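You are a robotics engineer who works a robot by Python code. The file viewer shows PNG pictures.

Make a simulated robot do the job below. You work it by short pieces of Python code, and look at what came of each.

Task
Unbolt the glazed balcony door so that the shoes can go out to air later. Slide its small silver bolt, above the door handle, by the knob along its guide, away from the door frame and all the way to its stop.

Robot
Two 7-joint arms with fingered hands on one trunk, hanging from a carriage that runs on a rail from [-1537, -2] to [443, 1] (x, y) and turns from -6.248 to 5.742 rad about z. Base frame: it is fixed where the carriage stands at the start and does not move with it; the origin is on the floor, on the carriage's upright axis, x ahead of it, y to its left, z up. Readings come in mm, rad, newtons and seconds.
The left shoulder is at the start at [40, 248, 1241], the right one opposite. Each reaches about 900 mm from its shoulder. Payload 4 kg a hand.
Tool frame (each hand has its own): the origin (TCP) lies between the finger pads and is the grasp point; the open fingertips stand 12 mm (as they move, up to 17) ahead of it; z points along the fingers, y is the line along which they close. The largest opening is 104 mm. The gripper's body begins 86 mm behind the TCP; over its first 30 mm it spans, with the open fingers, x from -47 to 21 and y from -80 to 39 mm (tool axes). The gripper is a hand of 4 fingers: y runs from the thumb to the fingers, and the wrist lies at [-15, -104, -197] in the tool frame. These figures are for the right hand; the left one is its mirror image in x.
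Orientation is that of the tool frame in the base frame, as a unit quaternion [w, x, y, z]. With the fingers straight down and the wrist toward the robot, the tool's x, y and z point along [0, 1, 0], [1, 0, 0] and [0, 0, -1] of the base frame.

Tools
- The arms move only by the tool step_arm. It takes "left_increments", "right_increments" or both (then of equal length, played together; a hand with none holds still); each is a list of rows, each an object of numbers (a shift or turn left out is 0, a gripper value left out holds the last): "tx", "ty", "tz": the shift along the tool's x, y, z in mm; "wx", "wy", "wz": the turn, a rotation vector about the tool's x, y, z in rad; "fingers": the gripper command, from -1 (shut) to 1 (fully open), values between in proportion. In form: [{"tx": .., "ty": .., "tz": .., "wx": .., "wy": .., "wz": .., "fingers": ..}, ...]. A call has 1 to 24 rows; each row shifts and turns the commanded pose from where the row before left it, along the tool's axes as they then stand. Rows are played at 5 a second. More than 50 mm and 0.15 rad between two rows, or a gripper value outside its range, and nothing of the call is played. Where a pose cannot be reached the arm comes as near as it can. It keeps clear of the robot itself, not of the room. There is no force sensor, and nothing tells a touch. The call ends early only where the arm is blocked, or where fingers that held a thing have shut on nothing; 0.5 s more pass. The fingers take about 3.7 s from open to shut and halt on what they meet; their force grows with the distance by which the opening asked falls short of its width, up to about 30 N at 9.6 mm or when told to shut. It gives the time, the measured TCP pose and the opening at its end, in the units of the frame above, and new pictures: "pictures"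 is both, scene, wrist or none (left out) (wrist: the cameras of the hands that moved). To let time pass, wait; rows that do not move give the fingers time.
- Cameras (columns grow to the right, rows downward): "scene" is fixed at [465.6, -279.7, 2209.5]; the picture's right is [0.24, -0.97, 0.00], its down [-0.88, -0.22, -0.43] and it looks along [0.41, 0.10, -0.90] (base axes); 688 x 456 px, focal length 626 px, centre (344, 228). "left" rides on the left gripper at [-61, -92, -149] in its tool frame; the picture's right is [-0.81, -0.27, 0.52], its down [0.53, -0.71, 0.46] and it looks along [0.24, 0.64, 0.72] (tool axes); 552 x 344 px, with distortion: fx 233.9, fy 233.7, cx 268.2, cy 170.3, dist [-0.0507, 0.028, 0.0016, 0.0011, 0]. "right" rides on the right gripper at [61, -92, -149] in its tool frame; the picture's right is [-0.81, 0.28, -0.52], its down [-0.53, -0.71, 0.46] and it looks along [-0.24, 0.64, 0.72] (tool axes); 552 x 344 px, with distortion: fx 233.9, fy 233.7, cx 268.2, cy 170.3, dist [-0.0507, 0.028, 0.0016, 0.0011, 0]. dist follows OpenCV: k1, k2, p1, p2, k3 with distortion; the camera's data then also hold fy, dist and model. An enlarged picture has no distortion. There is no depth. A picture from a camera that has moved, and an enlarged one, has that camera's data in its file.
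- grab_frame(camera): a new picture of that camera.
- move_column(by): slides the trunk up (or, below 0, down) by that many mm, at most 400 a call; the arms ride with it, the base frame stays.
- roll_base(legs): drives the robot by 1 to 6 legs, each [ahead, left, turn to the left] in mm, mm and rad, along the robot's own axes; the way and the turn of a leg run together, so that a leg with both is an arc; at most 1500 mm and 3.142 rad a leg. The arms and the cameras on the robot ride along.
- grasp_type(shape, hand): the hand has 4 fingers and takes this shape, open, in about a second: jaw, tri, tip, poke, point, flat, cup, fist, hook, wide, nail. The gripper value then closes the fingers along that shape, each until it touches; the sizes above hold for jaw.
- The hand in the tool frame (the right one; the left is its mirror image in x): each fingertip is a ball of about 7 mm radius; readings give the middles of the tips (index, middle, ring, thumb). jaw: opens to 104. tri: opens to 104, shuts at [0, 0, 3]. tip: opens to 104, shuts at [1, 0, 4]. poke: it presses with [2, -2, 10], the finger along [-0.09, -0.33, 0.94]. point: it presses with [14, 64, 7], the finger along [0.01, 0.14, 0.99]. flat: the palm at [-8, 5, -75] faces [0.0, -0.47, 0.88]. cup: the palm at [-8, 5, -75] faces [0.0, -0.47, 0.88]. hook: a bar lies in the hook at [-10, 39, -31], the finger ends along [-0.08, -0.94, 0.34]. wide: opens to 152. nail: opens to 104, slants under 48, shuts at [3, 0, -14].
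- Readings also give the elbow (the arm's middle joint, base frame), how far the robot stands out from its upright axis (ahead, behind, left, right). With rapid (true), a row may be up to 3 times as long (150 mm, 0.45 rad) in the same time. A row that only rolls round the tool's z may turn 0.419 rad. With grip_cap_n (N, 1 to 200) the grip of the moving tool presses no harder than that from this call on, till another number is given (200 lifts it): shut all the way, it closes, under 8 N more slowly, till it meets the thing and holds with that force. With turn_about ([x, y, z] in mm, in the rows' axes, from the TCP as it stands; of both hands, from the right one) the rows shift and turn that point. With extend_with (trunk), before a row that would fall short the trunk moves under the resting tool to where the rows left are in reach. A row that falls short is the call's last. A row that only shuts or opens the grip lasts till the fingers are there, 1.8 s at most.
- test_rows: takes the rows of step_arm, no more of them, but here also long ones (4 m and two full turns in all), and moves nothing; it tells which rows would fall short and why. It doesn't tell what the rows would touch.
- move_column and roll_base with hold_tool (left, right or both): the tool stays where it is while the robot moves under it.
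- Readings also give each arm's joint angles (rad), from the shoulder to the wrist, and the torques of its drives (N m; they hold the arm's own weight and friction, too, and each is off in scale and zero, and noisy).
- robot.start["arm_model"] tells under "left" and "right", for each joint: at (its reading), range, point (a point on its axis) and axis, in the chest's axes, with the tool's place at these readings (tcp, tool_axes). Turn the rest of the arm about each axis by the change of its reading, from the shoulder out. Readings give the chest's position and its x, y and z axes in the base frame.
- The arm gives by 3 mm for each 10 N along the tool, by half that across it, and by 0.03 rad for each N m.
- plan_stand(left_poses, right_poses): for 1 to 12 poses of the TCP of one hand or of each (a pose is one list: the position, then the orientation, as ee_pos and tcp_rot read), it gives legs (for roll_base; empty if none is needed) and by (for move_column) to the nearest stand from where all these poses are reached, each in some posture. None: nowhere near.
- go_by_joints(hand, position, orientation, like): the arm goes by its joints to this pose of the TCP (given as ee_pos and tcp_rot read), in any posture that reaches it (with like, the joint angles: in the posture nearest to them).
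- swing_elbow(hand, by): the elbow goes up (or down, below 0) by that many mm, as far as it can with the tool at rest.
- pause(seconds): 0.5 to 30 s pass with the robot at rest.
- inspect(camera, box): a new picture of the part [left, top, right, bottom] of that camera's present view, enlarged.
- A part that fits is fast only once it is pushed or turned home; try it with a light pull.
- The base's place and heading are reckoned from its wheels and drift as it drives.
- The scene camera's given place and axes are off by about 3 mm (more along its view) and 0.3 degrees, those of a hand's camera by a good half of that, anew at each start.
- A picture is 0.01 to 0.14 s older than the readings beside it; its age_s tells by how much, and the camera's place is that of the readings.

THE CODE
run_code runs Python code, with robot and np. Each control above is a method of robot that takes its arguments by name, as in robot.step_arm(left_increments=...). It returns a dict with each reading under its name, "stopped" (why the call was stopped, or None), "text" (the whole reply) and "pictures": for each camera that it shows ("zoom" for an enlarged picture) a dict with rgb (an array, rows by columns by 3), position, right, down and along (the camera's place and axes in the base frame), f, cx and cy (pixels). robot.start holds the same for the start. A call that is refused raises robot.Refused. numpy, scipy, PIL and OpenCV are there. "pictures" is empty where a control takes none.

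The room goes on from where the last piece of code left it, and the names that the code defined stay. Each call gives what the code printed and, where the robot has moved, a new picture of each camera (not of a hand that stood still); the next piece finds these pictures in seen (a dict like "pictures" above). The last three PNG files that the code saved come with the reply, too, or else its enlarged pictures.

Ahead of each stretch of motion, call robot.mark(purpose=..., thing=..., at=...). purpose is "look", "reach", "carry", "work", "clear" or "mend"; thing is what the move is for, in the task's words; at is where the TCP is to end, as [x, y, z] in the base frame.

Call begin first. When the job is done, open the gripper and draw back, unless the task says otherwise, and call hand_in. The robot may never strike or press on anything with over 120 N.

Request:
begin()

```text
The code runs in /workdir/runs/start0.
time: 0.0
left_ee_pos: [638.0, 7.5, 1414.8]
left_tcp_rot: [0.0, 0.707, 0.707, 0.0]
left_width: 103.7
left_shape: jaw
left_fingertips: [[-5.3, 57.7, 3.1], [11.2, 59.1, 3.6], [28.4, 60.5, 0.1], [-0.6, -59.0, 1.9]]
left_joint angles: [1.946, -0.108, -0.764, 0.689, 0.731, -1.824, 0.569]
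left_joint torques: [18.89, 2.14, 4.82, 3.39, -0.51, 0.43, -0.01]
left_elbow: [331.6, 190.7, 1378.6]
right_ee_pos: [331.3, -398.3, 1466.8]
right_tcp_rot: [-0.001, 0.707, 0.707, 0.0]
right_width: 103.4
right_shape: jaw
right_fingertips: [[5.5, 57.5, 2.7], [-11.1, 58.8, 4.8], [-27.6, 58.6, 0.5], [-0.2, -58.9, 2.1]]
right_joint angles: [0.281, 2.039, 0.688, 1.709, 2.049, -1.765, 0.426]
right_joint torques: [4.01, 11.54, 5.28, -3.6, -0.2, 0.58, 0.23]
right_elbow: [18.4, -528.8, 1405.7]
trunk travel left (down, up): [-363.0, 400.0]
robot x, y, heading: [0.5, 5.2, -0.002]
stands out: [713.0, 94.0, 311.0, 607.0]
chest position: [-0.1, -0.3, 1242.4]
chest axes: [[1.0, 0.0, 0.0], [0.0, 1.0, 0.0], [0.0, 0.0, 1.0]]
at 0 s; pictures: scene, right, left
```

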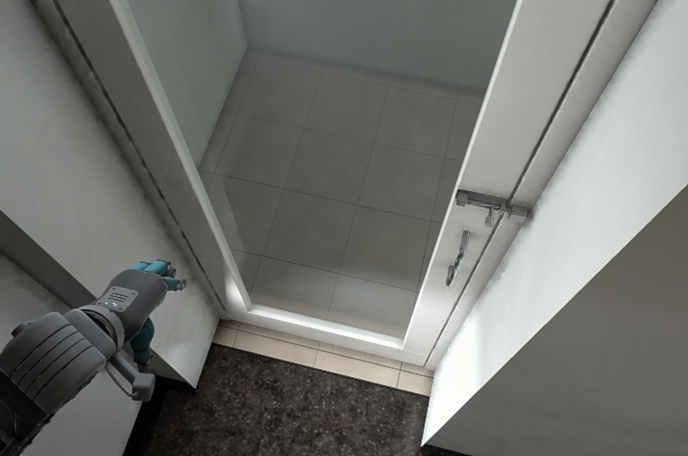

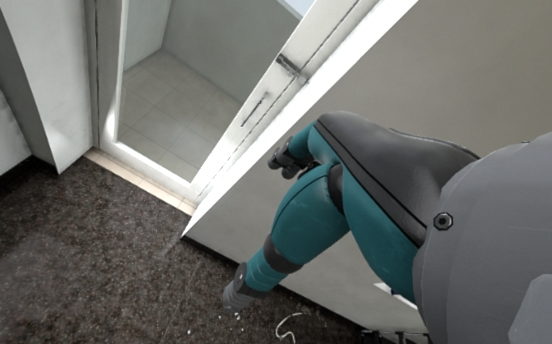

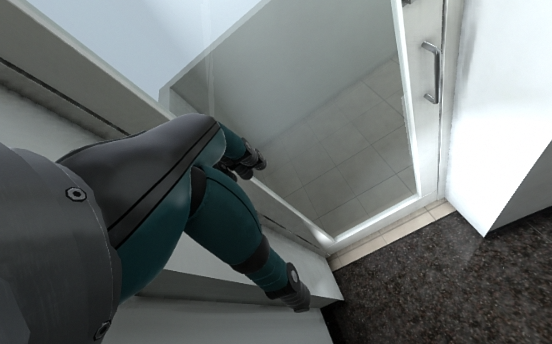

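```python
import cv2, json
from PIL import Image
S=robot.start
print({k:v for k,v in S.items() if k not in('pictures','text')})
for k,p in S['pictures'].items():
    print(k,{a:b for a,b in p.items() if a!='rgb'})
z1=robot.inspect(camera='scene',box=[440,170,545,240])
z2=robot.inspect(camera='right',box=[255,40,335,100])
z3=robot.inspect(camera='scene',box=[400,160,580,310])
for z in (z1,z2,z3):
    print({a:(b if a!='rgb' else b.shape) for a,b in z['pictures']['zoom'].items()})
```

```text
{'stopped': None, 'time': 0.0, 'left_ee_pos': [638.0, 7.5, 1414.8], 'left_tcp_rot': [0.0, 0.707, 0.707, 0.0], 'left_width': 103.7, 'left_shape': 'jaw', 'left_fingertips': [[-5.3, 57.7, 3.1], [11.2, 59.1, 3.6], [28.4, 60.5, 0.1], [-0.6, -59.0, 1.9]], 'left_joint angles': [1.946, -0.108, -0.764, 0.689, 0.731, -1.824, 0.569], 'left_joint torques': [18.89, 2.14, 4.82, 3.39, -0.51, 0.43, -0.01], 'left_elbow': [331.6, 190.7, 1378.6], 'right_ee_pos': [331.3, -398.3, 1466.8], 'right_tcp_rot': [-0.001, 0.707, 0.707, 0.0], 'right_width': 103.4, 'right_shape': 'jaw', 'right_fingertips': [[5.5, 57.5, 2.7], [-11.1, 58.8, 4.8], [-27.6, 58.6, 0.5], [-0.2, -58.9, 2.1]], 'right_joint angles': [0.281, 2.039, 0.688, 1.709, 2.049, -1.765, 0.426], 'right_joint torques': [4.01, 11.54, 5.28, -3.6, -0.2, 0.58, 0.23], 'right_elbow': [18.4, -528.8, 1405.7], 'trunk travel left (down, up)': [-363.0, 400.0], 'robot x, y, heading': [0.5, 5.2, -0.002], 'stands out': [713.0, 94.0, 311.0, 607.0], 'chest position': [-0.1, -0.3, 1242.4], 'chest axes': [[1.0, 0.0, 0.0], [0.0, 1.0, 0.0], [0.0, 0.0, 1.0]], 'arm_model': {'left': {'at': [1.94604, -0.10838, -0.76515, 0.68923, 0.73112, -1.82369, 0.56933], 'range': [[-1.15192, 2.96706], [-0.40143, 2.56563], [-2.56563, 2.56563], [0.03491, 2.51327], [-2.86234, 2.86234], [-2.00713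, 2.00713], [-3.00197, 3.00197]], 'point': [[40.0, 176.5, 0.0], [40.0, 248.3, 0.0], [130.0, 237.7, 35.5], [329.8, 192.0, 138.0], [412.3, 147.5, 207.6], [532.1, 22.9, 372.6], [565.2, 22.9, 328.7]], 'axis': [[0.0, -1.0, 0.0], [-0.3665, 0.0, 0.9304], [-0.9249, 0.1083, -0.3644], [0.1812, -0.717, -0.6731], [-0.5013, 0.5214, -0.6905], [-0.43, -0.8426, -0.3241], [-0.6015, -0.0003, 0.7989]], 'slides': [False, False, False, False, False, False, False], 'tcp': [636.5, 7.9, 175.3], 'tool_axes': [[-0.0007, 1.0, -0.0001], [1.0, 0.0007, -0.0004], [-0.0004, -0.0001, -1.0]]}, 'right': {'at': [0.2803, 2.03802, 0.68679, 1.7078, 2.04832, -1.76453, 0.42516], 'range': [[-1.15192, 2.96706], [-0.40143, 2.56563], [-2.56563, 2.56563], [0.03491, 2.51327], [-2.86234, 2.86234], [-2.00713, 2.00713], [-3.00197, 3.00197]], 'point': [[40.0, -176.5, 0.0], [40.0, -248.3, 0.0], [27.9, -335.2, 42.1], [17.6, -529.2, 163.8], [83.6, -509.7, 257.9], [226.5, -412.9, 423.3], [259.6, -412.9, 379.4]], 'axis': [[0.0, -1.0, 0.0], [-0.961, 0.0, -0.2766], [-0.1246, -0.8928, 0.4328], [-0.8003, 0.3483, 0.4881], [0.598, 0.4049, 0.6917], [0.3294, -0.9109, 0.2484], [0.6018, -0.0001, -0.7986]], 'slides': [False, False, False, False, False, False, False], 'tcp': [331.0, -397.9, 226.0], 'tool_axes': [[0.0, 1.0, -0.0001], [1.0, 0.0, 0.0], [0.0, -0.0001, -1.0]]}}}
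scene {'position': array([ 465.6, -279.7, 2209.5]), 'right': array([ 0.2401, -0.9707,  0.    ]), 'down': array([-0.8784, -0.2173, -0.4257]), 'along': array([ 0.4133,  0.1022, -0.9049]), 'f': 626.4, 'cx': 344.0, 'cy': 228.0, 'age_s': 0.091}
right {'position': array([ 240.6, -336.3, 1616.4]), 'right': array([ 0.2743, -0.8107,  0.5172]), 'down': array([-0.7132, -0.5323, -0.456 ]), 'along': array([ 0.6451, -0.2438, -0.7242]), 'f': 233.9, 'cx': 268.2, 'cy': 170.3, 'fy': 233.7, 'dist': array([-0.0507,  0.028 ,  0.0016,  0.0011,  0.    ]), 'model': 'radial', 'age_s': 0.028}
left {'position': array([ 545.5,  -52.6, 1567.2]), 'right': array([-0.2746, -0.8107, -0.5171]), 'down': array([-0.7148,  0.5318, -0.4541]), 'along': array([ 0.6432,  0.2449, -0.7255]), 'f': 233.9, 'cx': 268.2, 'cy': 170.3, 'fy': 233.7, 'dist': array([-0.0507,  0.028 ,  0.0016,  0.0011,  0.    ]), 'model': 'radial', 'age_s': 0.044}
{'position': array([ 465.6, -279.7, 2209.5]), 'right': array([ 0.2401, -0.9707,  0.    ]), 'down': array([-0.8784, -0.2173, -0.4257]), 'along': array([ 0.4133,  0.1022, -0.9049]), 'f': 4080.7, 'cx': -623.4, 'cy': 377.8, 'age_s': 0.091, 'rgb': (456, 688, 3)}
{'position': array([ 240.6, -336.3, 1616.4]), 'right': array([ 0.2743, -0.8107,  0.5172]), 'down': array([-0.7132, -0.5323, -0.456 ]), 'along': array([ 0.6451, -0.2438, -0.7242]), 'f': 1306.7, 'cx': 124.1, 'cy': 742.1, 'age_s': 0.028, 'rgb': (347, 552, 3)}
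{'position': array([ 465.6, -279.7, 2209.5]), 'right': array([ 0.2401, -0.9707,  0.    ]), 'down': array([-0.8784, -0.2173, -0.4257]), 'along': array([ 0.4133,  0.1022, -0.9049]), 'f': 1904.3, 'cx': -99.8, 'cy': 206.7, 'age_s': 0.091, 'rgb': (456, 688, 3)}
at 0 s; pictures: 002_zoom.png, 003_zoom.png, 004_zoom.png
```

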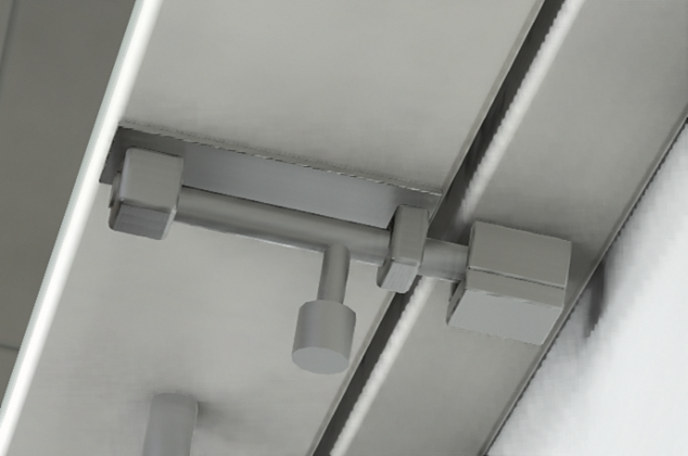

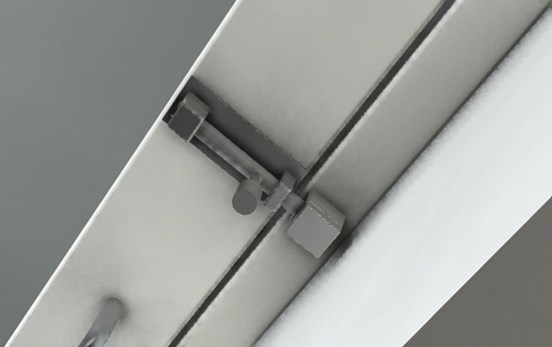

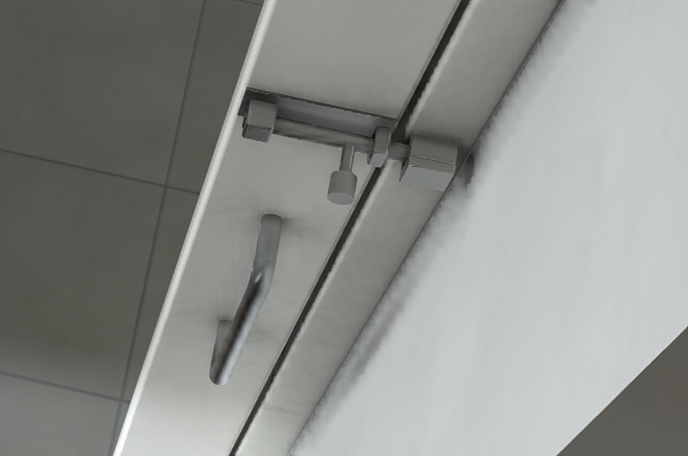

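```python
def ray(p,uv):
    u,v=uv
    if 'dist' in p and p['dist'] is not None:
        K=np.array([[p['f'],0,p['cx']],[0,p.get('fy',p['f']),p['cy']],[0,0,1.]])
        x,y=cv2.undistortPoints(np.array([[[u,v]]],float),K,np.array(p['dist'],float))[0,0]
    else:
        x,y=(u-p['cx'])/p['f'],(v-p['cy'])/p['f']
    d=np.array(p['along'])+x*np.array(p['right'])+y*np.array(p['down'])
    return np.array(p['position'],float),d/np.linalg.norm(d)
def tri(*obs):
    A=np.zeros((3,3));b=np.zeros(3);rs=[ray(*o) for o in obs]
    for o,d in rs:
        M=np.eye(3)-np.outer(d,d);A+=M;b+=M@o
    X=np.linalg.solve(A,b)
    return X.round(1),[round(float(np.linalg.norm(np.cross(X-o,d))),1) for o,d in rs]
def onplane(p,uv,ax,val):
    o,d=ray(p,uv);return (o+d*(val-o[ax])/d[ax]).round(1)
def proj(p,X):
    X=np.array(X,float)-p['position'];x,y,z=X@p['right'],X@p['down'],X@p['along']
    if 'dist' in p:
        K=np.array([[p['f'],0,p['cx']],[0,p.get('fy',p['f']),p['cy']],[0,0,1.]])
        return cv2.projectPoints(np.array([[x,y,z]]),np.zeros(3),np.zeros(3),K,np.array(p['dist'],float))[0][0,0]
    return np.array([p['cx']+p['f']*x/z,p['cy']+p['f']*y/z])
Z1,Z2,Z3=[z['pictures']['zoom'] for z in (z1,z2,z3)]
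P=S['pictures']
print('knob end',tri((Z1,(320,360)),(Z2,(244,203))))
print('left guide front top left',tri((Z1,(119,200)),(Z2,(183,105))))
print('left guide front bottom right',tri((Z1,(162,239)),(Z2,(187,141))))
print('keeper front bot right',tri((Z1,(542,345)),(Z2,(317,257))))
print('keeper front bot left',tri((Z1,(447,323)),(Z2,(286,234))))
print('plate tl',tri((Z1,(119,125)),(Z2,(192,75))))
print('plate tr',tri((Z1,(441,195)),(Z2,(307,171))))
for n,uv in dict(doorL=(220,319),doorR=(434,371),wallR=(421,446),wallL=(196,388)).items():
    print(n,onplane(P['scene'],uv,2,0))
print(onplane(P['right'],(181,237),2,0),onplane(P['left'],(484,237),2,0),onplane(P['right'],(58,174),2,0))
z4=robot.inspect(camera='left',box=[370,0,470,110])
```

```text
knob end (array([ 969.3, -409.9, 1247.2]), [0.9, 0.9])
left guide front top left (array([ 998.8, -350.8, 1255.3]), [1.2, 1.2])
left guide front bottom right (array([ 998.4, -364.6, 1240.2]), [0.8, 0.8])
keeper front bot right (array([ 992.7, -467. , 1237.6]), [0.5, 0.5])
keeper front bot left (array([ 994., -443., 1236.]), [1.4, 1.4])
plate tl (array([1015.8, -346.1, 1264.5]), [0.9, 0.9])
plate tr (array([1015.7, -431.9, 1263.9]), [1.4, 1.4])
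doorL [1009.9  320.9    0. ]
doorR [1010.8 -471.3    0. ]
wallR [ 753.3 -474.3    0. ]
wallL [753.8 322.    0. ]
[ 758.3 -477.2    0. ] [ 753.2 -476.5    0. ] [751.  327.6   0. ]
at 0 s; pictures: 005_zoom.png
```

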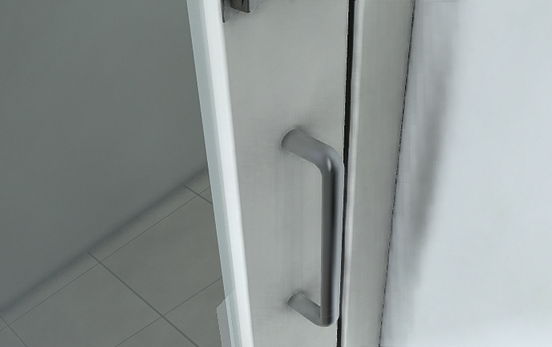

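```python
from scipy.spatial.transform import Rotation as Rot, Slerp
def q2R(q): return Rot.from_quat([q[1],q[2],q[3],q[0]]).as_matrix()
def R2q(R):
    q=Rot.from_matrix(R).as_quat();return [float(q[3]),float(q[0]),float(q[1]),float(q[2])]
print('left thing',onplane(P['right'],(30,155),2,0),onplane(P['right'],(0,173),2,0),onplane(P['scene'],(125,452),2,0))
print('handle top',tri((Z3,(271,217)),(z4['pictures']['zoom'],(290,139)),(Z2,(113,305))))
print('handle bend',tri((Z3,(263,277)),(z4['pictures']['zoom'],(332,162))))
print('knob base',onplane(Z1,(327,313),2,1247.2),'stem base',onplane(Z1,(338,245),2,1247.2))
print('wall at door',onplane(Z1,(600,260),0,1016),onplane(Z2,(400,180),0,1016))
Rg=np.array([[0,0,1],[0,-1,0],[1,0,0]],float).T
Rg=np.column_stack([[0,0,1],[0,-1,0],[1,0,0]]).astype(float)
print(np.linalg.det(Rg),R2q(Rg))
poses=[[890,-405,1250]+R2q(Rg),[973,-410,1250]+R2q(Rg),[973,-365,1250]+R2q(Rg),[870,-365,1250]+R2q(Rg)]
r=robot.plan_stand(right_poses=poses);print(r['text'])
AM=S['arm_model']['right']
def fk(q,chest=np.array([0,0,1242.4]),AM=AM):
    R=np.eye(3);t=np.zeros(3);pts=[];axs=[]
    for i in range(7):
        a=np.array(AM['axis'][i]);p=np.array(AM['point'][i])
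        pts.append(R@p+t+chest);axs.append(R@a)
        Ri=Rot.from_rotvec(a/np.linalg.norm(a)*(q[i]-AM['at'][i])).as_matrix()
        t=R@(p-Ri@p)+t;R=R@Ri
    return R@np.array(AM['tcp'])+t+chest,R@np.array(AM['tool_axes']).T,np.array(pts),np.array(axs)
from scipy.optimize import least_squares
rng=np.array(AM['range'])
def ik(p,R,q0,chest,w=2.):
    def f(q):
        a,b,_,_=fk(q,chest);return np.r_[a-p,300*Rot.from_matrix(b@R.T).as_rotvec(),w*(q-q0)]
    s=least_squares(f,np.clip(q0,rng[:,0]+1e-3,rng[:,1]-1e-3),bounds=(rng[:,0],rng[:,1]));return s.x,np.linalg.norm(s.fun[:6])
R0=q2R(S['right_tcp_rot'])
for bx in (120,160,200):
    ch=np.array([bx,0,1242.4]);q=np.array(AM['at']);p0=np.array(S['right_ee_pos'])+[bx,0,0]
    sl=Slerp([0,1],Rot.from_matrix([R0,Rg]))
    print(bx)
    for s in np.linspace(0,1,21)[1:]:
        q,e=ik(p0+s*(np.array([890,-405,1250])-p0),sl(s).as_matrix(),q,ch)
        if round(s*20)%4==0: print(round(s,2),q.round(2),round(e,2),fk(q,ch)[2][[3,5]].round(0).tolist())
    q,e=ik(np.array([973,-410,1250]),Rg,q,ch);print('grasp',q.round(2),round(e,2),fk(q,ch)[2][[3,5]].round(0).tolist())
```

```text
left thing [774.8 502.7   0. ] [624.8 512.2   0. ] [497.5 480.8   0. ]
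handle top (array([1019.4, -387.3, 1107. ]), [0.8, 0.5, 1.1])
handle bend (array([ 978.4, -388.9, 1102.7]), [0.1, 0.1])
knob base [ 983.3 -408.7 1247.2] stem base [1003.9 -408.7 1247.2]
wall at door [1016.  -476.5 1247.4] [1016.  -479.1 1294.8]
1.0 [0.0, 0.7071067811865475, 0.0, 0.7071067811865475]
legs: [[223.6, 0.3, 0.0]]
by: 0.0
120
0.2 [ 0.28  1.84  0.59  1.89  1.78 -1.46  0.8 ] 0.0 [[156.0, -556.0, 1349.0], [386.0, -427.0, 1584.0]]
0.4 [ 0.19  1.7   0.49  2.03  1.37 -1.18  1.28] 0.01 [[176.0, -568.0, 1304.0], [434.0, -419.0, 1493.0]]
0.6 [-0.12  1.81  0.45  2.06  0.83 -0.91  2.07] 0.01 [[198.0, -561.0, 1327.0], [500.0, -392.0, 1398.0]]
0.8 [-0.64  2.08  0.63  1.9   0.34 -1.01  2.99] 0.01 [[284.0, -523.0, 1367.0], [586.0, -350.0, 1310.0]]
1.0 [-1.15  2.24  1.16  1.53  0.39 -1.17  3.  ] 73.92 [[369.0, -485.0, 1322.0], [681.0, -320.0, 1307.0]]
grasp [-1.15  2.56  0.98  1.04  0.63 -0.93  3.  ] 80.07 [[427.0, -406.0, 1342.0], [769.0, -322.0, 1319.0]]
160
0.2 [ 0.3   1.82  0.6   1.9   1.77 -1.49  0.81] 0.0 [[196.0, -558.0, 1343.0], [418.0, -427.0, 1584.0]]
0.4 [ 0.24  1.64  0.5   2.07  1.36 -1.25  1.27] 0.01 [[218.0, -571.0, 1284.0], [458.0, -419.0, 1493.0]]
0.6 [ 0.01  1.7   0.4   2.14  0.83 -0.99  1.99] 0.01 [[228.0, -569.0, 1296.0], [516.0, -392.0, 1398.0]]
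0.8 [-0.52  2.    0.55  2.02  0.33 -1.05  2.96] 0.01 [[298.0, -536.0, 1360.0], [594.0, -350.0, 1310.0]]
1.0 [-1.15  2.12  1.19  1.72  0.32 -1.25  3.  ] 69.62 [[382.0, -510.0, 1311.0], [680.0, -321.0, 1301.0]]
grasp [-1.15  2.38  1.1   1.3   0.47 -1.06  3.  ] 77.25 [[438.0, -452.0, 1333.0], [766.0, -324.0, 1313.0]]
200
0.2 [ 0.32  1.8   0.6   1.92  1.77 -1.52  0.81] 0.0 [[235.0, -560.0, 1337.0], [450.0, -427.0, 1584.0]]
0.4 [ 0.28  1.57  0.52  2.11  1.34 -1.33  1.25] 0.01 [[262.0, -573.0, 1264.0], [482.0, -419.0, 1493.0]]
0.6 [ 0.16  1.54  0.35  2.21  0.83 -1.11  1.88] 0.01 [[268.0, -573.0, 1248.0], [532.0, -392.0, 1398.0]]
0.8 [-0.38  1.92  0.45  2.13  0.33 -1.09  2.92] 0.01 [[312.0, -548.0, 1347.0], [602.0, -350.0, 1310.0]]
1.0 [-1.15  2.01  1.21  1.88  0.28 -1.32  3.  ] 64.74 [[395.0, -529.0, 1300.0], [679.0, -321.0, 1295.0]]
grasp [-1.15  2.24  1.15  1.52  0.39 -1.16  3.  ] 73.55 [[450.0, -485.0, 1322.0], [764.0, -325.0, 1307.0]]
at 0 s; pictures: scene
```

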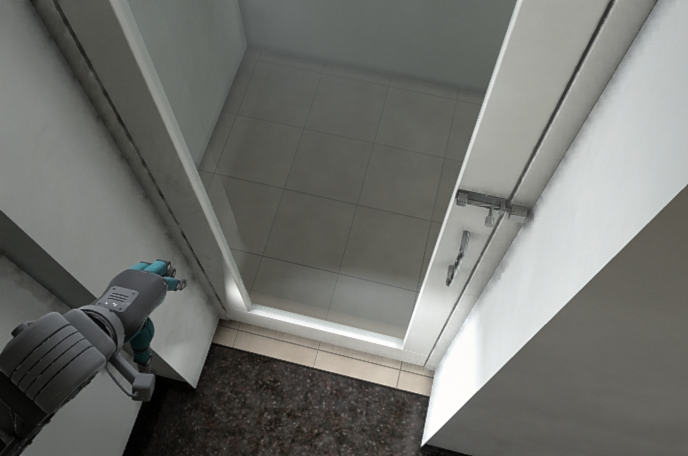

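```python
rs=np.random.default_rng(0)
def sols(p,R,ch,n=40):
    out=[]
    for i in range(n):
        q0=rs.uniform(rng[:,0],rng[:,1])
        q,e=ik(p,R,q0,ch,w=.5)
        if e<1: out.append(q)
    return out
qs=np.array(AM['at'])
ch=np.array([220,0,1242.4])
L=sols(np.array([890,-405,1250]),Rg,ch,60)
L.sort(key=lambda q:np.linalg.norm(q-qs))
for q in L: print(q.round(2),round(np.linalg.norm(q-qs),2),fk(q,ch)[2][3].round(0))
```

```text
[-0.68  2.39  0.39  1.93  0.35 -1.34 -2.54] 3.61 [ 436. -460. 1416.]
[ 0.58  0.62 -0.27  1.93 -0.44 -1.27  2.44] 3.68 [ 433. -430. 1034.]
[ 0.64  0.75 -0.39  1.93 -0.37 -1.32  2.57] 3.69 [ 430. -461. 1062.]
[ 0.53  0.29 -0.04  1.93 -0.57 -1.12  2.15] 3.74 [ 443. -339.  989.]
[ 0.53  0.21  0.01  1.93 -0.6  -1.08  2.08] 3.76 [ 446. -317.  983.]
[ 0.54  0.41 -0.12  1.93  2.62  1.18 -0.88] 3.76 [ 439. -375. 1001.]
[ 0.53  0.13  0.06  1.93 -0.62 -1.04  2.02] 3.78 [ 448. -294.  980.]
[ 0.76  0.9  -0.59  1.93  2.86  1.38 -0.42] 3.8 [ 427. -493. 1106.]
[ 0.76  0.9  -0.59  1.93  2.86  1.38 -0.42] 3.8 [ 427. -493. 1106.]
[ 0.76  0.9  -0.59  1.93  2.86  1.38 -0.42] 3.8 [ 427. -493. 1106.]
[ 0.76  0.9  -0.59  1.93  2.86  1.38 -0.42] 3.8 [ 427. -493. 1106.]
[ 0.53  0.16  0.04  1.93  2.53  1.06 -1.1 ] 3.82 [ 448. -302.  981.]
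[ 0.94  1.02 -0.83  1.93 -0.19 -1.41  2.87] 3.86 [ 425. -513. 1148.]
[ 0.56 -0.11  0.21  1.93 -0.67 -0.9   1.79] 3.87 [ 458. -219.  985.]
[ 0.58 -0.19  0.27  1.93 -0.68 -0.85  1.71] 3.9 [ 461. -194.  991.]
[ 0.58 -0.19  0.26  1.93  2.46  0.86 -1.42] 3.97 [ 461. -195.  991.]
[ 0.66 -0.4   0.43  1.93 -0.68 -0.72  1.49] 3.98 [ 469. -133. 1020.]
[ 0.66 -0.4   0.43  1.93 -0.68 -0.72  1.49] 3.98 [ 469. -133. 1020.]
[ 0.66 -0.4   0.43  1.93 -0.68 -0.72  1.49] 3.98 [ 469. -133. 1020.]
[ 0.66 -0.4   0.43  1.93 -0.68 -0.72  1.49] 3.98 [ 469. -133. 1020.]
[ 0.59 -0.23  0.3   1.93  2.46  0.83 -1.47] 3.99 [ 462. -182.  995.]
[ 0.61 -0.29  0.34  1.93  2.46  0.79 -1.53] 4.03 [ 464. -165. 1003.]
[ 1.19  1.1  -1.14  1.93 -0.11 -1.43  3.  ] 4.06 [ 424. -525. 1191.]
[ 1.19  1.1  -1.14  1.93 -0.11 -1.43  3.  ] 4.06 [ 424. -525. 1191.]
[ 1.19  1.1  -1.14  1.93 -0.11 -1.43  3.  ] 4.06 [ 424. -525. 1191.]
[ 1.19  1.1  -1.14  1.93 -0.11 -1.43  3.  ] 4.06 [ 424. -525. 1191.]
[ 1.19  1.1  -1.14  1.93 -0.11 -1.43  3.  ] 4.06 [ 424. -525. 1191.]
[ 1.19  1.1  -1.14  1.93 -0.11 -1.43  3.  ] 4.06 [ 424. -525. 1191.]
[ 1.19  1.1  -1.14  1.93 -0.11 -1.43  3.  ] 4.06 [ 424. -525. 1191.]
[ 1.19  1.1  -1.14  1.93 -0.11 -1.43  3.  ] 4.06 [ 424. -525. 1191.]
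[ 0.66 -0.4   0.43  1.93  2.46  0.72 -1.65] 4.11 [ 469. -133. 1020.]
[ 1.86  1.11 -1.94  1.93  0.07 -1.44 -3.  ] 5.11 [ 426. -526. 1281.]
[ 1.86  1.11 -1.94  1.93  0.07 -1.44 -3.  ] 5.11 [ 426. -526. 1281.]
[ 2.35  0.89 -2.57  1.93  0.26 -1.38 -2.69] 5.41 [ 432. -491. 1377.]
[-0.6   2.57  0.24  1.93 -2.7   1.27  0.76] 5.77 [ 441. -419. 1453.]
[-0.6   2.57  0.24  1.93 -2.71  1.27  0.76] 5.77 [ 441. -419. 1453.]
[-0.62  2.52  0.27  1.93 -2.73  1.29  0.72] 5.79 [ 440. -430. 1444.]
at 0 s; pictures: none, as the robot has not moved
```

```python
def mkrows(p0,R0,poses,fing=None):
    rows=[];p=np.array(p0,float);R=R0
    for i,(pp,RR) in enumerate(poses):
        t=R.T@(np.array(pp,float)-p);w=Rot.from_matrix(R.T@RR).as_rotvec()
        row=dict(zip(('tx','ty','tz','wx','wy','wz'),map(float,np.r_[t,w])))
        if fing is not None and fing[i] is not None: row['fingers']=float(fing[i])
        rows.append(row);p=np.array(pp,float);R=RR
    return rows
def line(p0,R0,p1,R1,n,ease=False):
    sl=Slerp([0,1],Rot.from_matrix([R0,R1]));ss=np.linspace(0,1,n+1)[1:]
    if ease: ss=0.5*ss+0.5*(0.5-0.5*np.cos(np.pi*ss))
    return [(np.array(p0)+s*(np.array(p1,float)-np.array(p0)),sl(min(s,1)).as_matrix()) for s in ss]
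p0=np.array(S['right_ee_pos'])
for bx in (180,220):
    rows=mkrows(p0,R0,line(p0,R0,[900-bx,-400,1250],Rg,20,True))
    r=robot.test_rows(right_increments=rows);print(bx,r['text'])
```

```text
180 right hand would fall short: row 18, 19, 20 (row 18: joint 1, 7 at its end (1 is at the shoulder); short by 19.0 mm and 0.087 rad; another posture of the arm reaches the last pose; with extend_with the robot looks for a place from which the rows are in reach)
right fingertips at the last pose, as now bent (base frame): [[723.0, -458.0, 1257.0], [724.0, -459.0, 1240.0], [720.0, -459.0, 1223.0], [722.0, -341.0, 1251.0]]
220 every row is in reach
right fingertips at the last pose, as now bent (base frame): [[683.0, -458.0, 1257.0], [684.0, -459.0, 1240.0], [680.0, -459.0, 1223.0], [682.0, -341.0, 1251.0]]
at 0 s; pictures: scene
```

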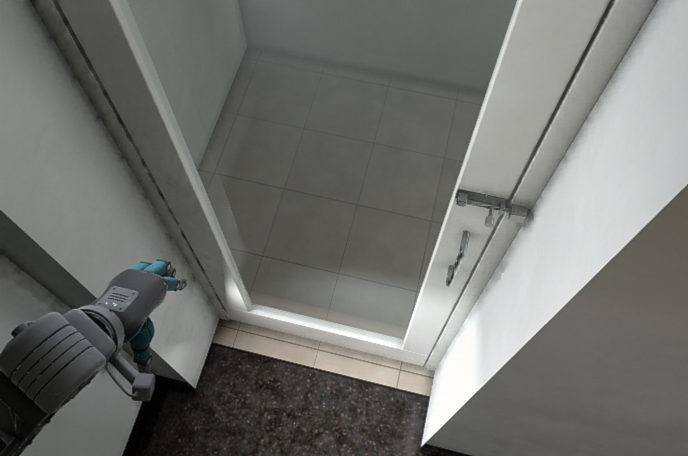

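```python
def approach(p0,R0,p1,n=20,zlead=1.0):
    sl=Slerp([0,1],Rot.from_matrix([R0,Rg]));ss=np.linspace(0,1,n+1)[1:]
    ss=0.5*ss+0.5*(0.5-0.5*np.cos(np.pi*ss))
    p0=np.array(p0,float);p1=np.array(p1,float)
    c=np.array([p0[0]+0.4*(p1[0]-p0[0]),p1[1]+25,p1[2]+(1-zlead)*(p0[2]-p1[2])])
    return [((1-s)**2*p0+2*s*(1-s)*c+s*s*p1,sl(min(s,1)).as_matrix()) for s in ss]
for bx in (200,220):
  for zl in (1.0,0.7):
    off=np.array([bx,0,0])
    ps=approach(p0+off,R0,[915,-405,1250],20,zl)+[(np.array([973,-410,1250.]),Rg),(np.array([973,-365,1250.]),Rg),(np.array([860,-365,1250.]),Rg)]
    r=robot.test_rows(right_increments=mkrows(p0+off,R0,ps));print(bx,zl,r['text'].split('\n')[0])
    ch=np.array([bx,0,1242.4]);q=qs.copy()
    for i,(pp,RR) in enumerate(ps):
        q,e=ik(pp,RR,q,ch)
        if i in(4,9,14,19,20,21): print('  ',i,pp.round(0),q.round(2),round(e,1),fk(q,ch)[2][3].round(0))
```

```text
200 1.0 every row is in reach
   4 [ 595. -393. 1389.] [ 0.36  1.67  0.59  2.04  1.68 -1.58  0.86] 0.0 [ 247. -570. 1297.]
   9 [ 704. -391. 1304.] [ 0.21  1.26  0.44  2.3   0.91 -1.34  1.46] 0.0 [ 285. -561. 1162.]
   14 [ 827. -397. 1259.] [ 0.49  0.86 -0.14  2.13  0.01 -1.24  2.06] 0.0 [ 367. -492. 1067.]
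   19 [ 915. -405. 1250.] [ 0.68  0.53 -0.29  1.75 -0.48 -1.19  2.43] 0.0 [ 442. -405. 1040.]
   20 [ 973. -410. 1250.] [ 0.83  0.46 -0.34  1.49 -0.53 -1.07  2.47] 0.0 [ 477. -383. 1064.]
   21 [ 973. -365. 1250.] [ 0.84  0.39 -0.39  1.5  -0.59 -1.14  2.49] 0.0 [ 486. -362. 1061.]
200 0.7 every row is in reach
   4 [ 595. -393. 1410.] [ 0.35  1.75  0.6   1.98  1.74 -1.55  0.85] 0.0 [ 238. -564. 1322.]
   9 [ 704. -391. 1337.] [ 0.23  1.41  0.44  2.25  1.02 -1.29  1.52] 0.0 [ 276. -571. 1211.]
   14 [ 827. -397. 1279.] [ 0.59  1.   -0.25  2.12  0.09 -1.26  2.16] 0.0 [ 367. -516. 1108.]
   19 [ 915. -405. 1250.] [ 0.73  0.64 -0.4   1.75 -0.42 -1.23  2.53] 0.0 [ 440. -431. 1061.]
   20 [ 973. -410. 1250.] [ 0.87  0.55 -0.45  1.49 -0.47 -1.11  2.56] 0.0 [ 475. -405. 1080.]
   21 [ 973. -365. 1250.] [ 0.89  0.48 -0.5   1.5  -0.52 -1.18  2.57] 0.0 [ 486. -384. 1077.]
220 1.0 every row is in reach
   4 [ 612. -393. 1389.] [ 0.37  1.66  0.59  2.05  1.68 -1.59  0.86] 0.0 [ 267. -570. 1295.]
   9 [ 715. -391. 1304.] [ 0.2   1.21  0.48  2.32  0.91 -1.37  1.44] 0.0 [ 307. -557. 1150.]
   14 [ 831. -397. 1259.] [ 0.43  0.86 -0.08  2.18  0.02 -1.26  2.04] 0.0 [ 378. -492. 1060.]
   19 [ 915. -405. 1250.] [ 0.63  0.53 -0.25  1.83 -0.48 -1.21  2.4 ] 0.0 [ 450. -407. 1031.]
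   20 [ 973. -410. 1250.] [ 0.77  0.47 -0.3   1.58 -0.52 -1.1   2.44] 0.0 [ 485. -387. 1052.]
   21 [ 973. -365. 1250.] [ 0.79  0.4  -0.36  1.6  -0.59 -1.17  2.45] 0.0 [ 495. -365. 1049.]
220 0.7 every row is in reach
   4 [ 612. -393. 1410.] [ 0.36  1.74  0.6   1.99  1.74 -1.56  0.85] 0.0 [ 258. -565. 1319.]
   9 [ 715. -391. 1337.] [ 0.24  1.36  0.47  2.27  1.01 -1.34  1.49] 0.0 [ 299. -569. 1197.]
   14 [ 831. -397. 1279.] [ 0.53  1.01 -0.19  2.17  0.1  -1.28  2.16] 0.0 [ 376. -520. 1105.]
   19 [ 915. -405. 1250.] [ 0.67  0.66 -0.37  1.83 -0.42 -1.26  2.52] 0.0 [ 447. -437. 1054.]
   20 [ 973. -410. 1250.] [ 0.81  0.57 -0.42  1.58 -0.46 -1.15  2.54] 0.0 [ 483. -413. 1070.]
   21 [ 973. -365. 1250.] [ 0.83  0.5  -0.47  1.6  -0.52 -1.22  2.54] 0.0 [ 494. -391. 1067.]
at 0 s; pictures: scene
```

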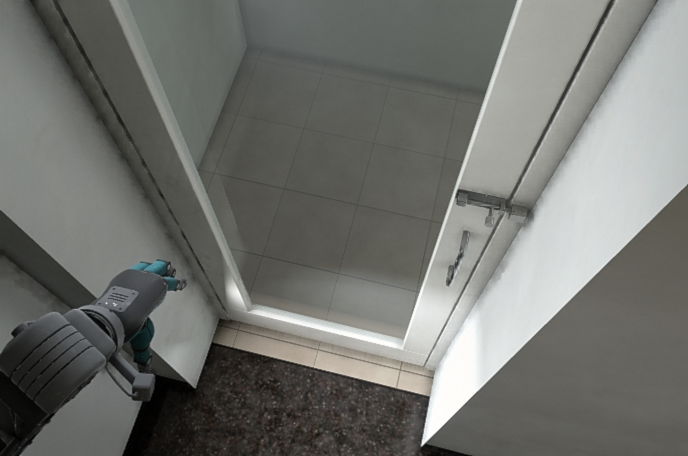

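```python
robot.mark(purpose='reach',thing='knob of the silver bolt',at=[531,-398,1467])
r=robot.roll_base(legs=[[200,0,0]]);print(r['text'])
g=robot.grab_frame(camera='right');PR=g['pictures']['right']
uv=proj(PR,[990,-405,1247]);print(uv)
z5=robot.inspect(camera='right',box=[int(uv[0]-50),max(0,int(uv[1]-35)),int(uv[0]+50),int(uv[1]+35)]);Z5=z5['pictures']['zoom']
print(proj(Z5,[969.3,-409.9,1247.2]))
```

```text
time: 1.9
left_ee_pos: [837.8, 6.7, 1416.0]
left_tcp_rot: [0.0, 0.707, 0.707, 0.0]
left_width: 103.7
left_shape: jaw
left_fingertips: [[-5.3, 57.7, 3.1], [11.2, 59.1, 3.6], [28.4, 60.5, 0.1], [-0.6, -59.0, 1.9]]
left_joint angles: [1.946, -0.108, -0.764, 0.689, 0.731, -1.824, 0.569]
left_joint torques: [18.67, 2.27, 4.59, 3.29, -0.49, 0.44, -0.02]
left_elbow: [534.5, 190.5, 1376.8]
right_ee_pos: [532.6, -399.0, 1468.0]
right_tcp_rot: [-0.001, 0.707, 0.707, 0.0]
right_width: 103.4
right_shape: jaw
right_fingertips: [[5.5, 57.5, 2.7], [-11.1, 58.8, 4.8], [-27.6, 58.6, 0.5], [-0.2, -58.9, 2.1]]
right_joint angles: [0.281, 2.039, 0.688, 1.709, 2.049, -1.765, 0.426]
right_joint torques: [4.02, 10.86, 4.96, -3.31, -0.19, 0.58, 0.27]
right_elbow: [215.9, -529.3, 1405.9]
trunk travel left (down, up): [-363.0, 400.0]
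robot x, y, heading: [199.4, -2.1, -0.003]
stands out: [713.0, 94.0, 311.0, 607.0]
chest position: [201.5, -0.3, 1241.5]
chest axes: [[1.0, -0.0009, 0.0002], [0.0009, 1.0, 0.0], [-0.0002, 0.0, 1.0]]
[273.06409756 101.87965159]
[273.82544595 203.86156336]
at 2 s; pictures: scene, right, left, 018_zoom.png
```

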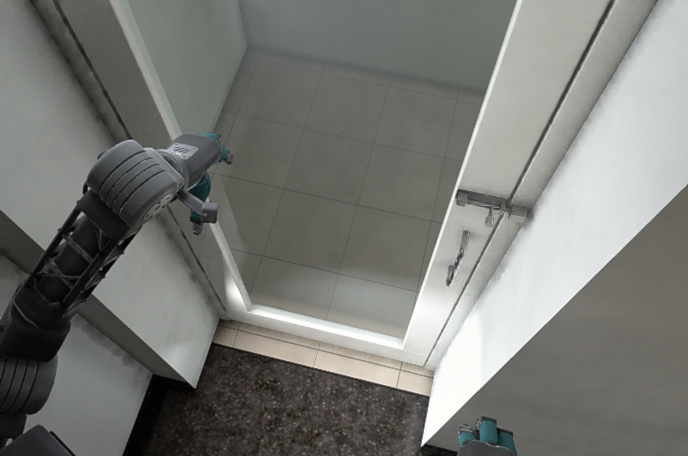

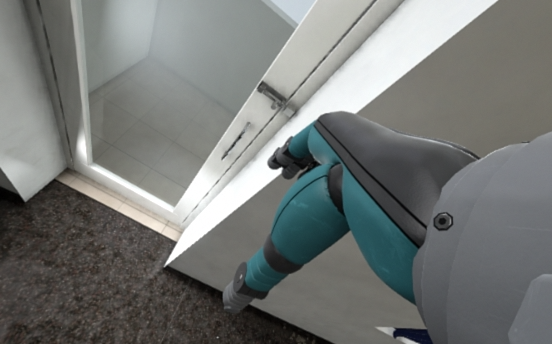

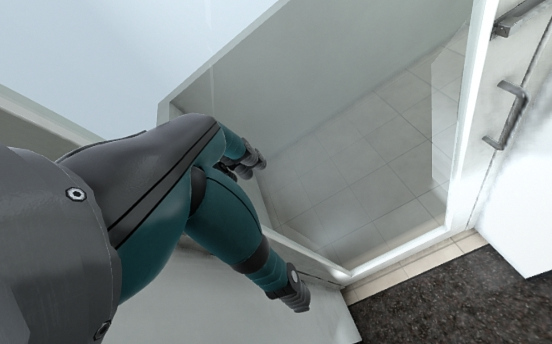

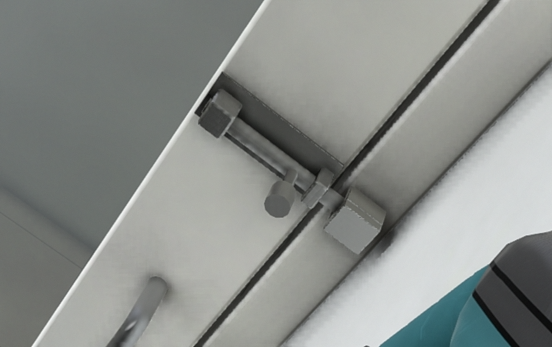

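```python
pc=np.array(r['right_ee_pos']);Rc=q2R(r['right_tcp_rot'])
tgt=np.array([920,-406,1250.])
ps=approach(pc,Rc,tgt,20,1.0)
fing=[max(-0.3,1-1.3*(i+1)/12) for i in range(20)]
rows=mkrows(pc,Rc,ps,fing)
print(max(np.linalg.norm([x['tx'],x['ty'],x['tz']]) for x in rows),max(np.linalg.norm([x['wx'],x['wy'],x['wz']]) for x in rows))
t=robot.test_rows(right_increments=rows);print(t['text'])
if 'every row is in reach' in t['text']:
    robot.mark(purpose='reach',thing='knob of the silver bolt',at=tgt.tolist())
    r=robot.step_arm(right_increments=rows,pictures='both');print(r['text'])
    pc,Rc=tgt,Rg
```

```text
28.678496475440856 0.13426880894054696
every row is in reach
right fingertips at the last pose, as now bent (base frame): [[922.0, -464.0, 1256.0], [923.0, -465.0, 1239.0], [920.0, -465.0, 1222.0], [922.0, -347.0, 1249.0]]
time: 6.4
left_ee_pos: [838.2, 6.7, 1415.9]
left_tcp_rot: [0.0, 0.707, 0.707, 0.0]
left_width: 103.7
left_shape: jaw
left_fingertips: [[-5.3, 57.7, 3.1], [11.2, 59.1, 3.6], [28.4, 60.5, 0.1], [-0.6, -59.0, 1.9]]
left_joint angles: [1.946, -0.108, -0.764, 0.689, 0.731, -1.824, 0.569]
left_joint torques: [18.32, 1.93, 4.66, 3.37, -0.47, 0.48, 0.0]
left_elbow: [531.5, 191.9, 1379.9]
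right_ee_pos: [920.2, -404.9, 1247.1]
right_tcp_rot: [0.002, 0.708, -0.002, 0.706]
right_width: 35.4
right_shape: jaw
right_fingertips: [[6.1, 24.4, 4.6], [-11.3, 24.8, 4.0], [-27.5, 26.1, 0.0], [-0.1, -26.2, 3.1]]
right_joint angles: [0.709, 0.562, -0.337, 1.733, -0.468, -1.197, 2.47]
right_joint torques: [16.66, 4.5, 5.78, 5.14, -0.73, 0.51, 0.18]
right_elbow: [443.2, -412.1, 1046.2]
right joints allow a turn about the tool's z of: [3.84, -2.793]
trunk travel left (down, up): [-363.0, 400.0]
robot x, y, heading: [200.6, 1.3, -0.006]
stands out: [733.0, 94.0, 311.0, 491.0]
chest position: [201.9, -0.4, 1241.4]
chest axes: [[1.0, -0.0009, 0.0], [0.0009, 1.0, 0.0], [0.0, 0.0, 1.0]]
at 6 s; pictures: scene, right
```

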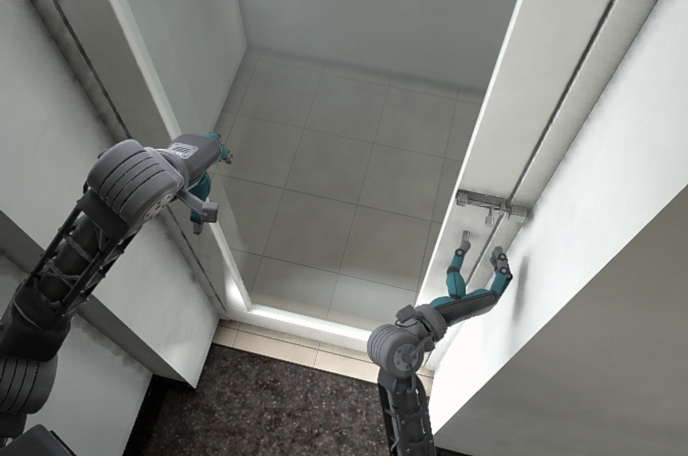

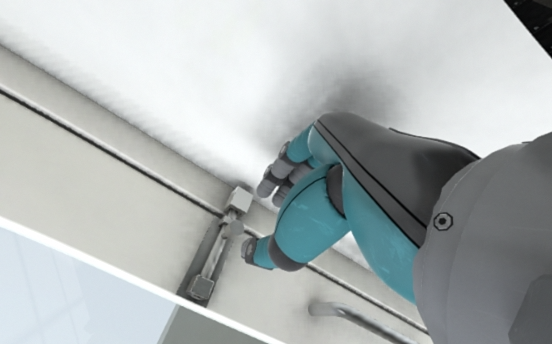

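```python
def tips(r):
    return np.array(r['right_ee_pos'])+np.array(r['right_fingertips'])@q2R(r['right_tcp_rot']).T
def show(Z,pts,name,sc=2):
    im=cv2.resize(np.ascontiguousarray(Z['rgb']),None,fx=sc,fy=sc,interpolation=cv2.INTER_CUBIC)
    for X in pts:
        u=proj(Z,X)*sc;cv2.drawMarker(im,(int(round(u[0])),int(round(u[1]))),(255,0,0),cv2.MARKER_CROSS,9,1)
    Image.fromarray(im).save(name)
Z6=robot.inspect(camera='right',box=[150,170,330,310])['pictures']['zoom']
Z7=robot.inspect(camera='scene',box=[410,180,570,305])['pictures']['zoom']
K=np.array([969.3,-409.9,1247.2])
print(tips(r).round(1),Z6['rgb'].shape,Z7['rgb'].shape)
show(Z6,list(tips(r))+[K],'a.png');show(Z7,list(tips(r))+[K],'b.png')
```

```text
[[ 924.7 -429.3 1253.2]
 [ 924.  -429.7 1235.8]
 [ 920.  -431.  1219.6]
 [ 923.4 -378.7 1247. ]] (347, 552, 3) (456, 688, 3)
at 6 s; pictures: a.png, b.png
```

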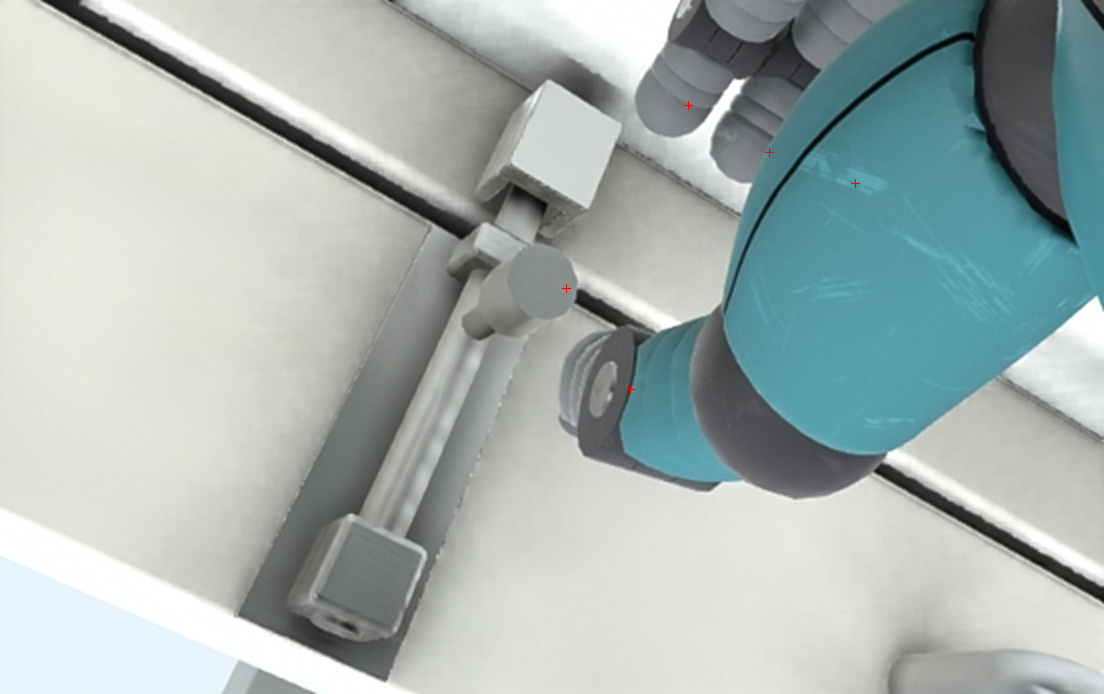

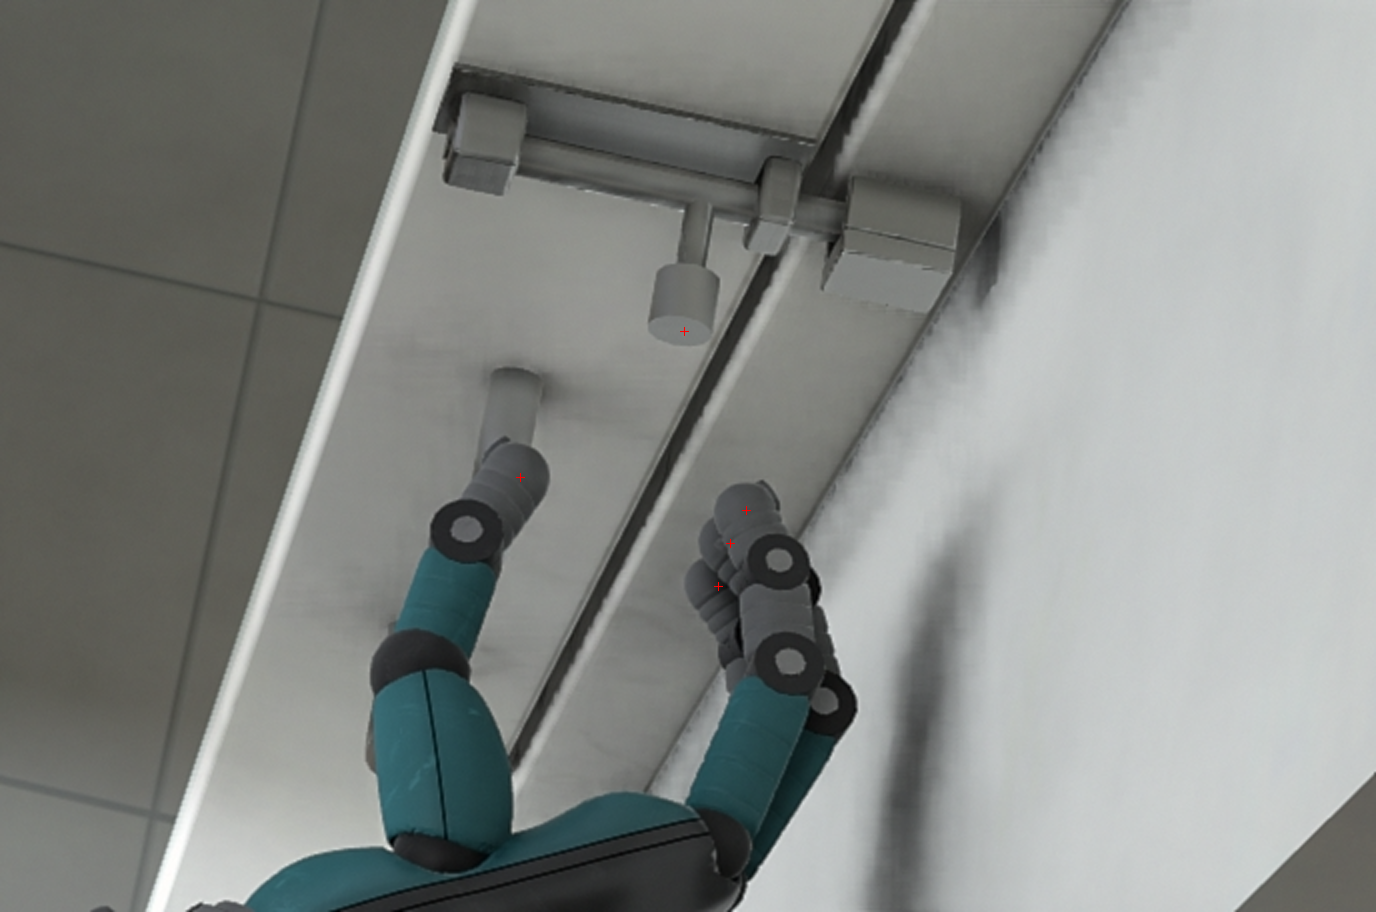

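```python
h=lambda u,v:((u+.5)/2-.5,(v+.5)/2-.5)
kn=tri((Z6,h(543,283)),(Z7,h(680,329)));ix=tri((Z6,h(671,101)),(Z7,h(744,511)));md=tri((Z6,h(745,149)),(Z7,h(728,543)))
print('knob end',kn,'index',ix,'middle',md,tips(r)[:2].round(1))
print('stem base',tri((Z6,h(477,325)),(Z7,h(699,208))))
print('knob back',tri((Z6,h(513,302)),(Z7,h(687,278))))
print('left guide',tri((Z6,h(349,515)),(Z7,h(516,163))),tri((Z6,h(427,548)),(Z7,h(502,195))))
print('keeper',tri((Z6,h(509,163)),(Z7,h(838,250))),tri((Z6,h(549,80)),(Z7,h(951,274))),tri((Z6,h(621,124)),(Z7,h(928,313))))
print('knuckle',onplane(Z7,h(858,706),2,1236),onplane(Z7,h(824,665),2,1255))
print('wall',tri((Z6,h(560,108)),(Z7,h(1020,180))),onplane(Z6,h(500,72),0,1014),onplane(Z7,h(1020,180),0,1014))
```

```text
knob end (array([ 967.1, -407.9, 1252.5]), [0.3, 0.3]) index (array([ 923.2, -427.8, 1256.7]), [0.6, 0.6]) middle (array([ 922.4, -427.5, 1240.8]), [1.1, 1.1]) [[ 924.7 -429.3 1253.2]
 [ 924.  -429.7 1235.8]]
stem base (array([ 999.2, -407.7, 1252.8]), [0.2, 0.2])
knob back (array([ 980.4, -407.6, 1252.8]), [0.2, 0.2])
left guide (array([ 996. , -363.7, 1261.1]), [0.1, 0.1]) (array([ 995.4, -363.7, 1245.3]), [0.6, 0.6])
keeper (array([ 990. , -439.2, 1263.5]), [0.0, 0.0]) (array([ 990.9, -464.9, 1263. ]), [0.7, 0.7]) (array([ 990.7, -464.9, 1242.5]), [0.7, 0.7])
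knuckle [ 891.  -463.3 1236. ] [ 890.6 -451.1 1255. ]
wall (array([1025.9, -481.4, 1249.8]), [0.8, 0.8]) [1014.  -474.2 1270.5] [1014.  -476.4 1271. ]
at 6 s; pictures: none, as the robot has not moved
```

```python
def move(d_list,fing=None,pictures='both',**kw):
    global pc,r
    ps=[(pc+np.array(d,float),Rg) for d in d_list]
    r=robot.step_arm(right_increments=mkrows(pc,Rg,ps,fing),pictures=pictures,**kw)
    pc=ps[-1][0]
    for k in ('stopped','time','right_ee_pos','right_tcp_rot','right_width','right_fingertips','right_joint torques'): print(k,r[k])
    return r
robot.mark(purpose='reach',thing='knob of the silver bolt',at=[972,-409.5,1250.5])
move([[14,-2,1.5],[30,-4,3],[43,-4.7,3.4],[51.5,-4.7,3.4]])
Z6=robot.inspect(camera='right',box=[180,140,340,290])['pictures']['zoom']
Z7=robot.inspect(camera='scene',box=[420,175,560,275])['pictures']['zoom']
show(Z6,[],'a.png');show(Z7,list(tips(r)),'b.png')
```

```text
stopped None
time 7.8
right_ee_pos [971.9, -409.8, 1253.4]
right_tcp_rot [0.002, 0.708, -0.002, 0.706]
right_width 35.4
right_fingertips [[6.1, 24.4, 4.6], [-11.3, 24.8, 4.0], [-27.5, 26.1, 0.0], [-0.1, -26.2, 3.1]]
right_joint torques [17.83, 4.04, 5.56, 6.72, -0.65, 0.51, 0.12]
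at 8 s; pictures: scene, right, a.png, b.png
```

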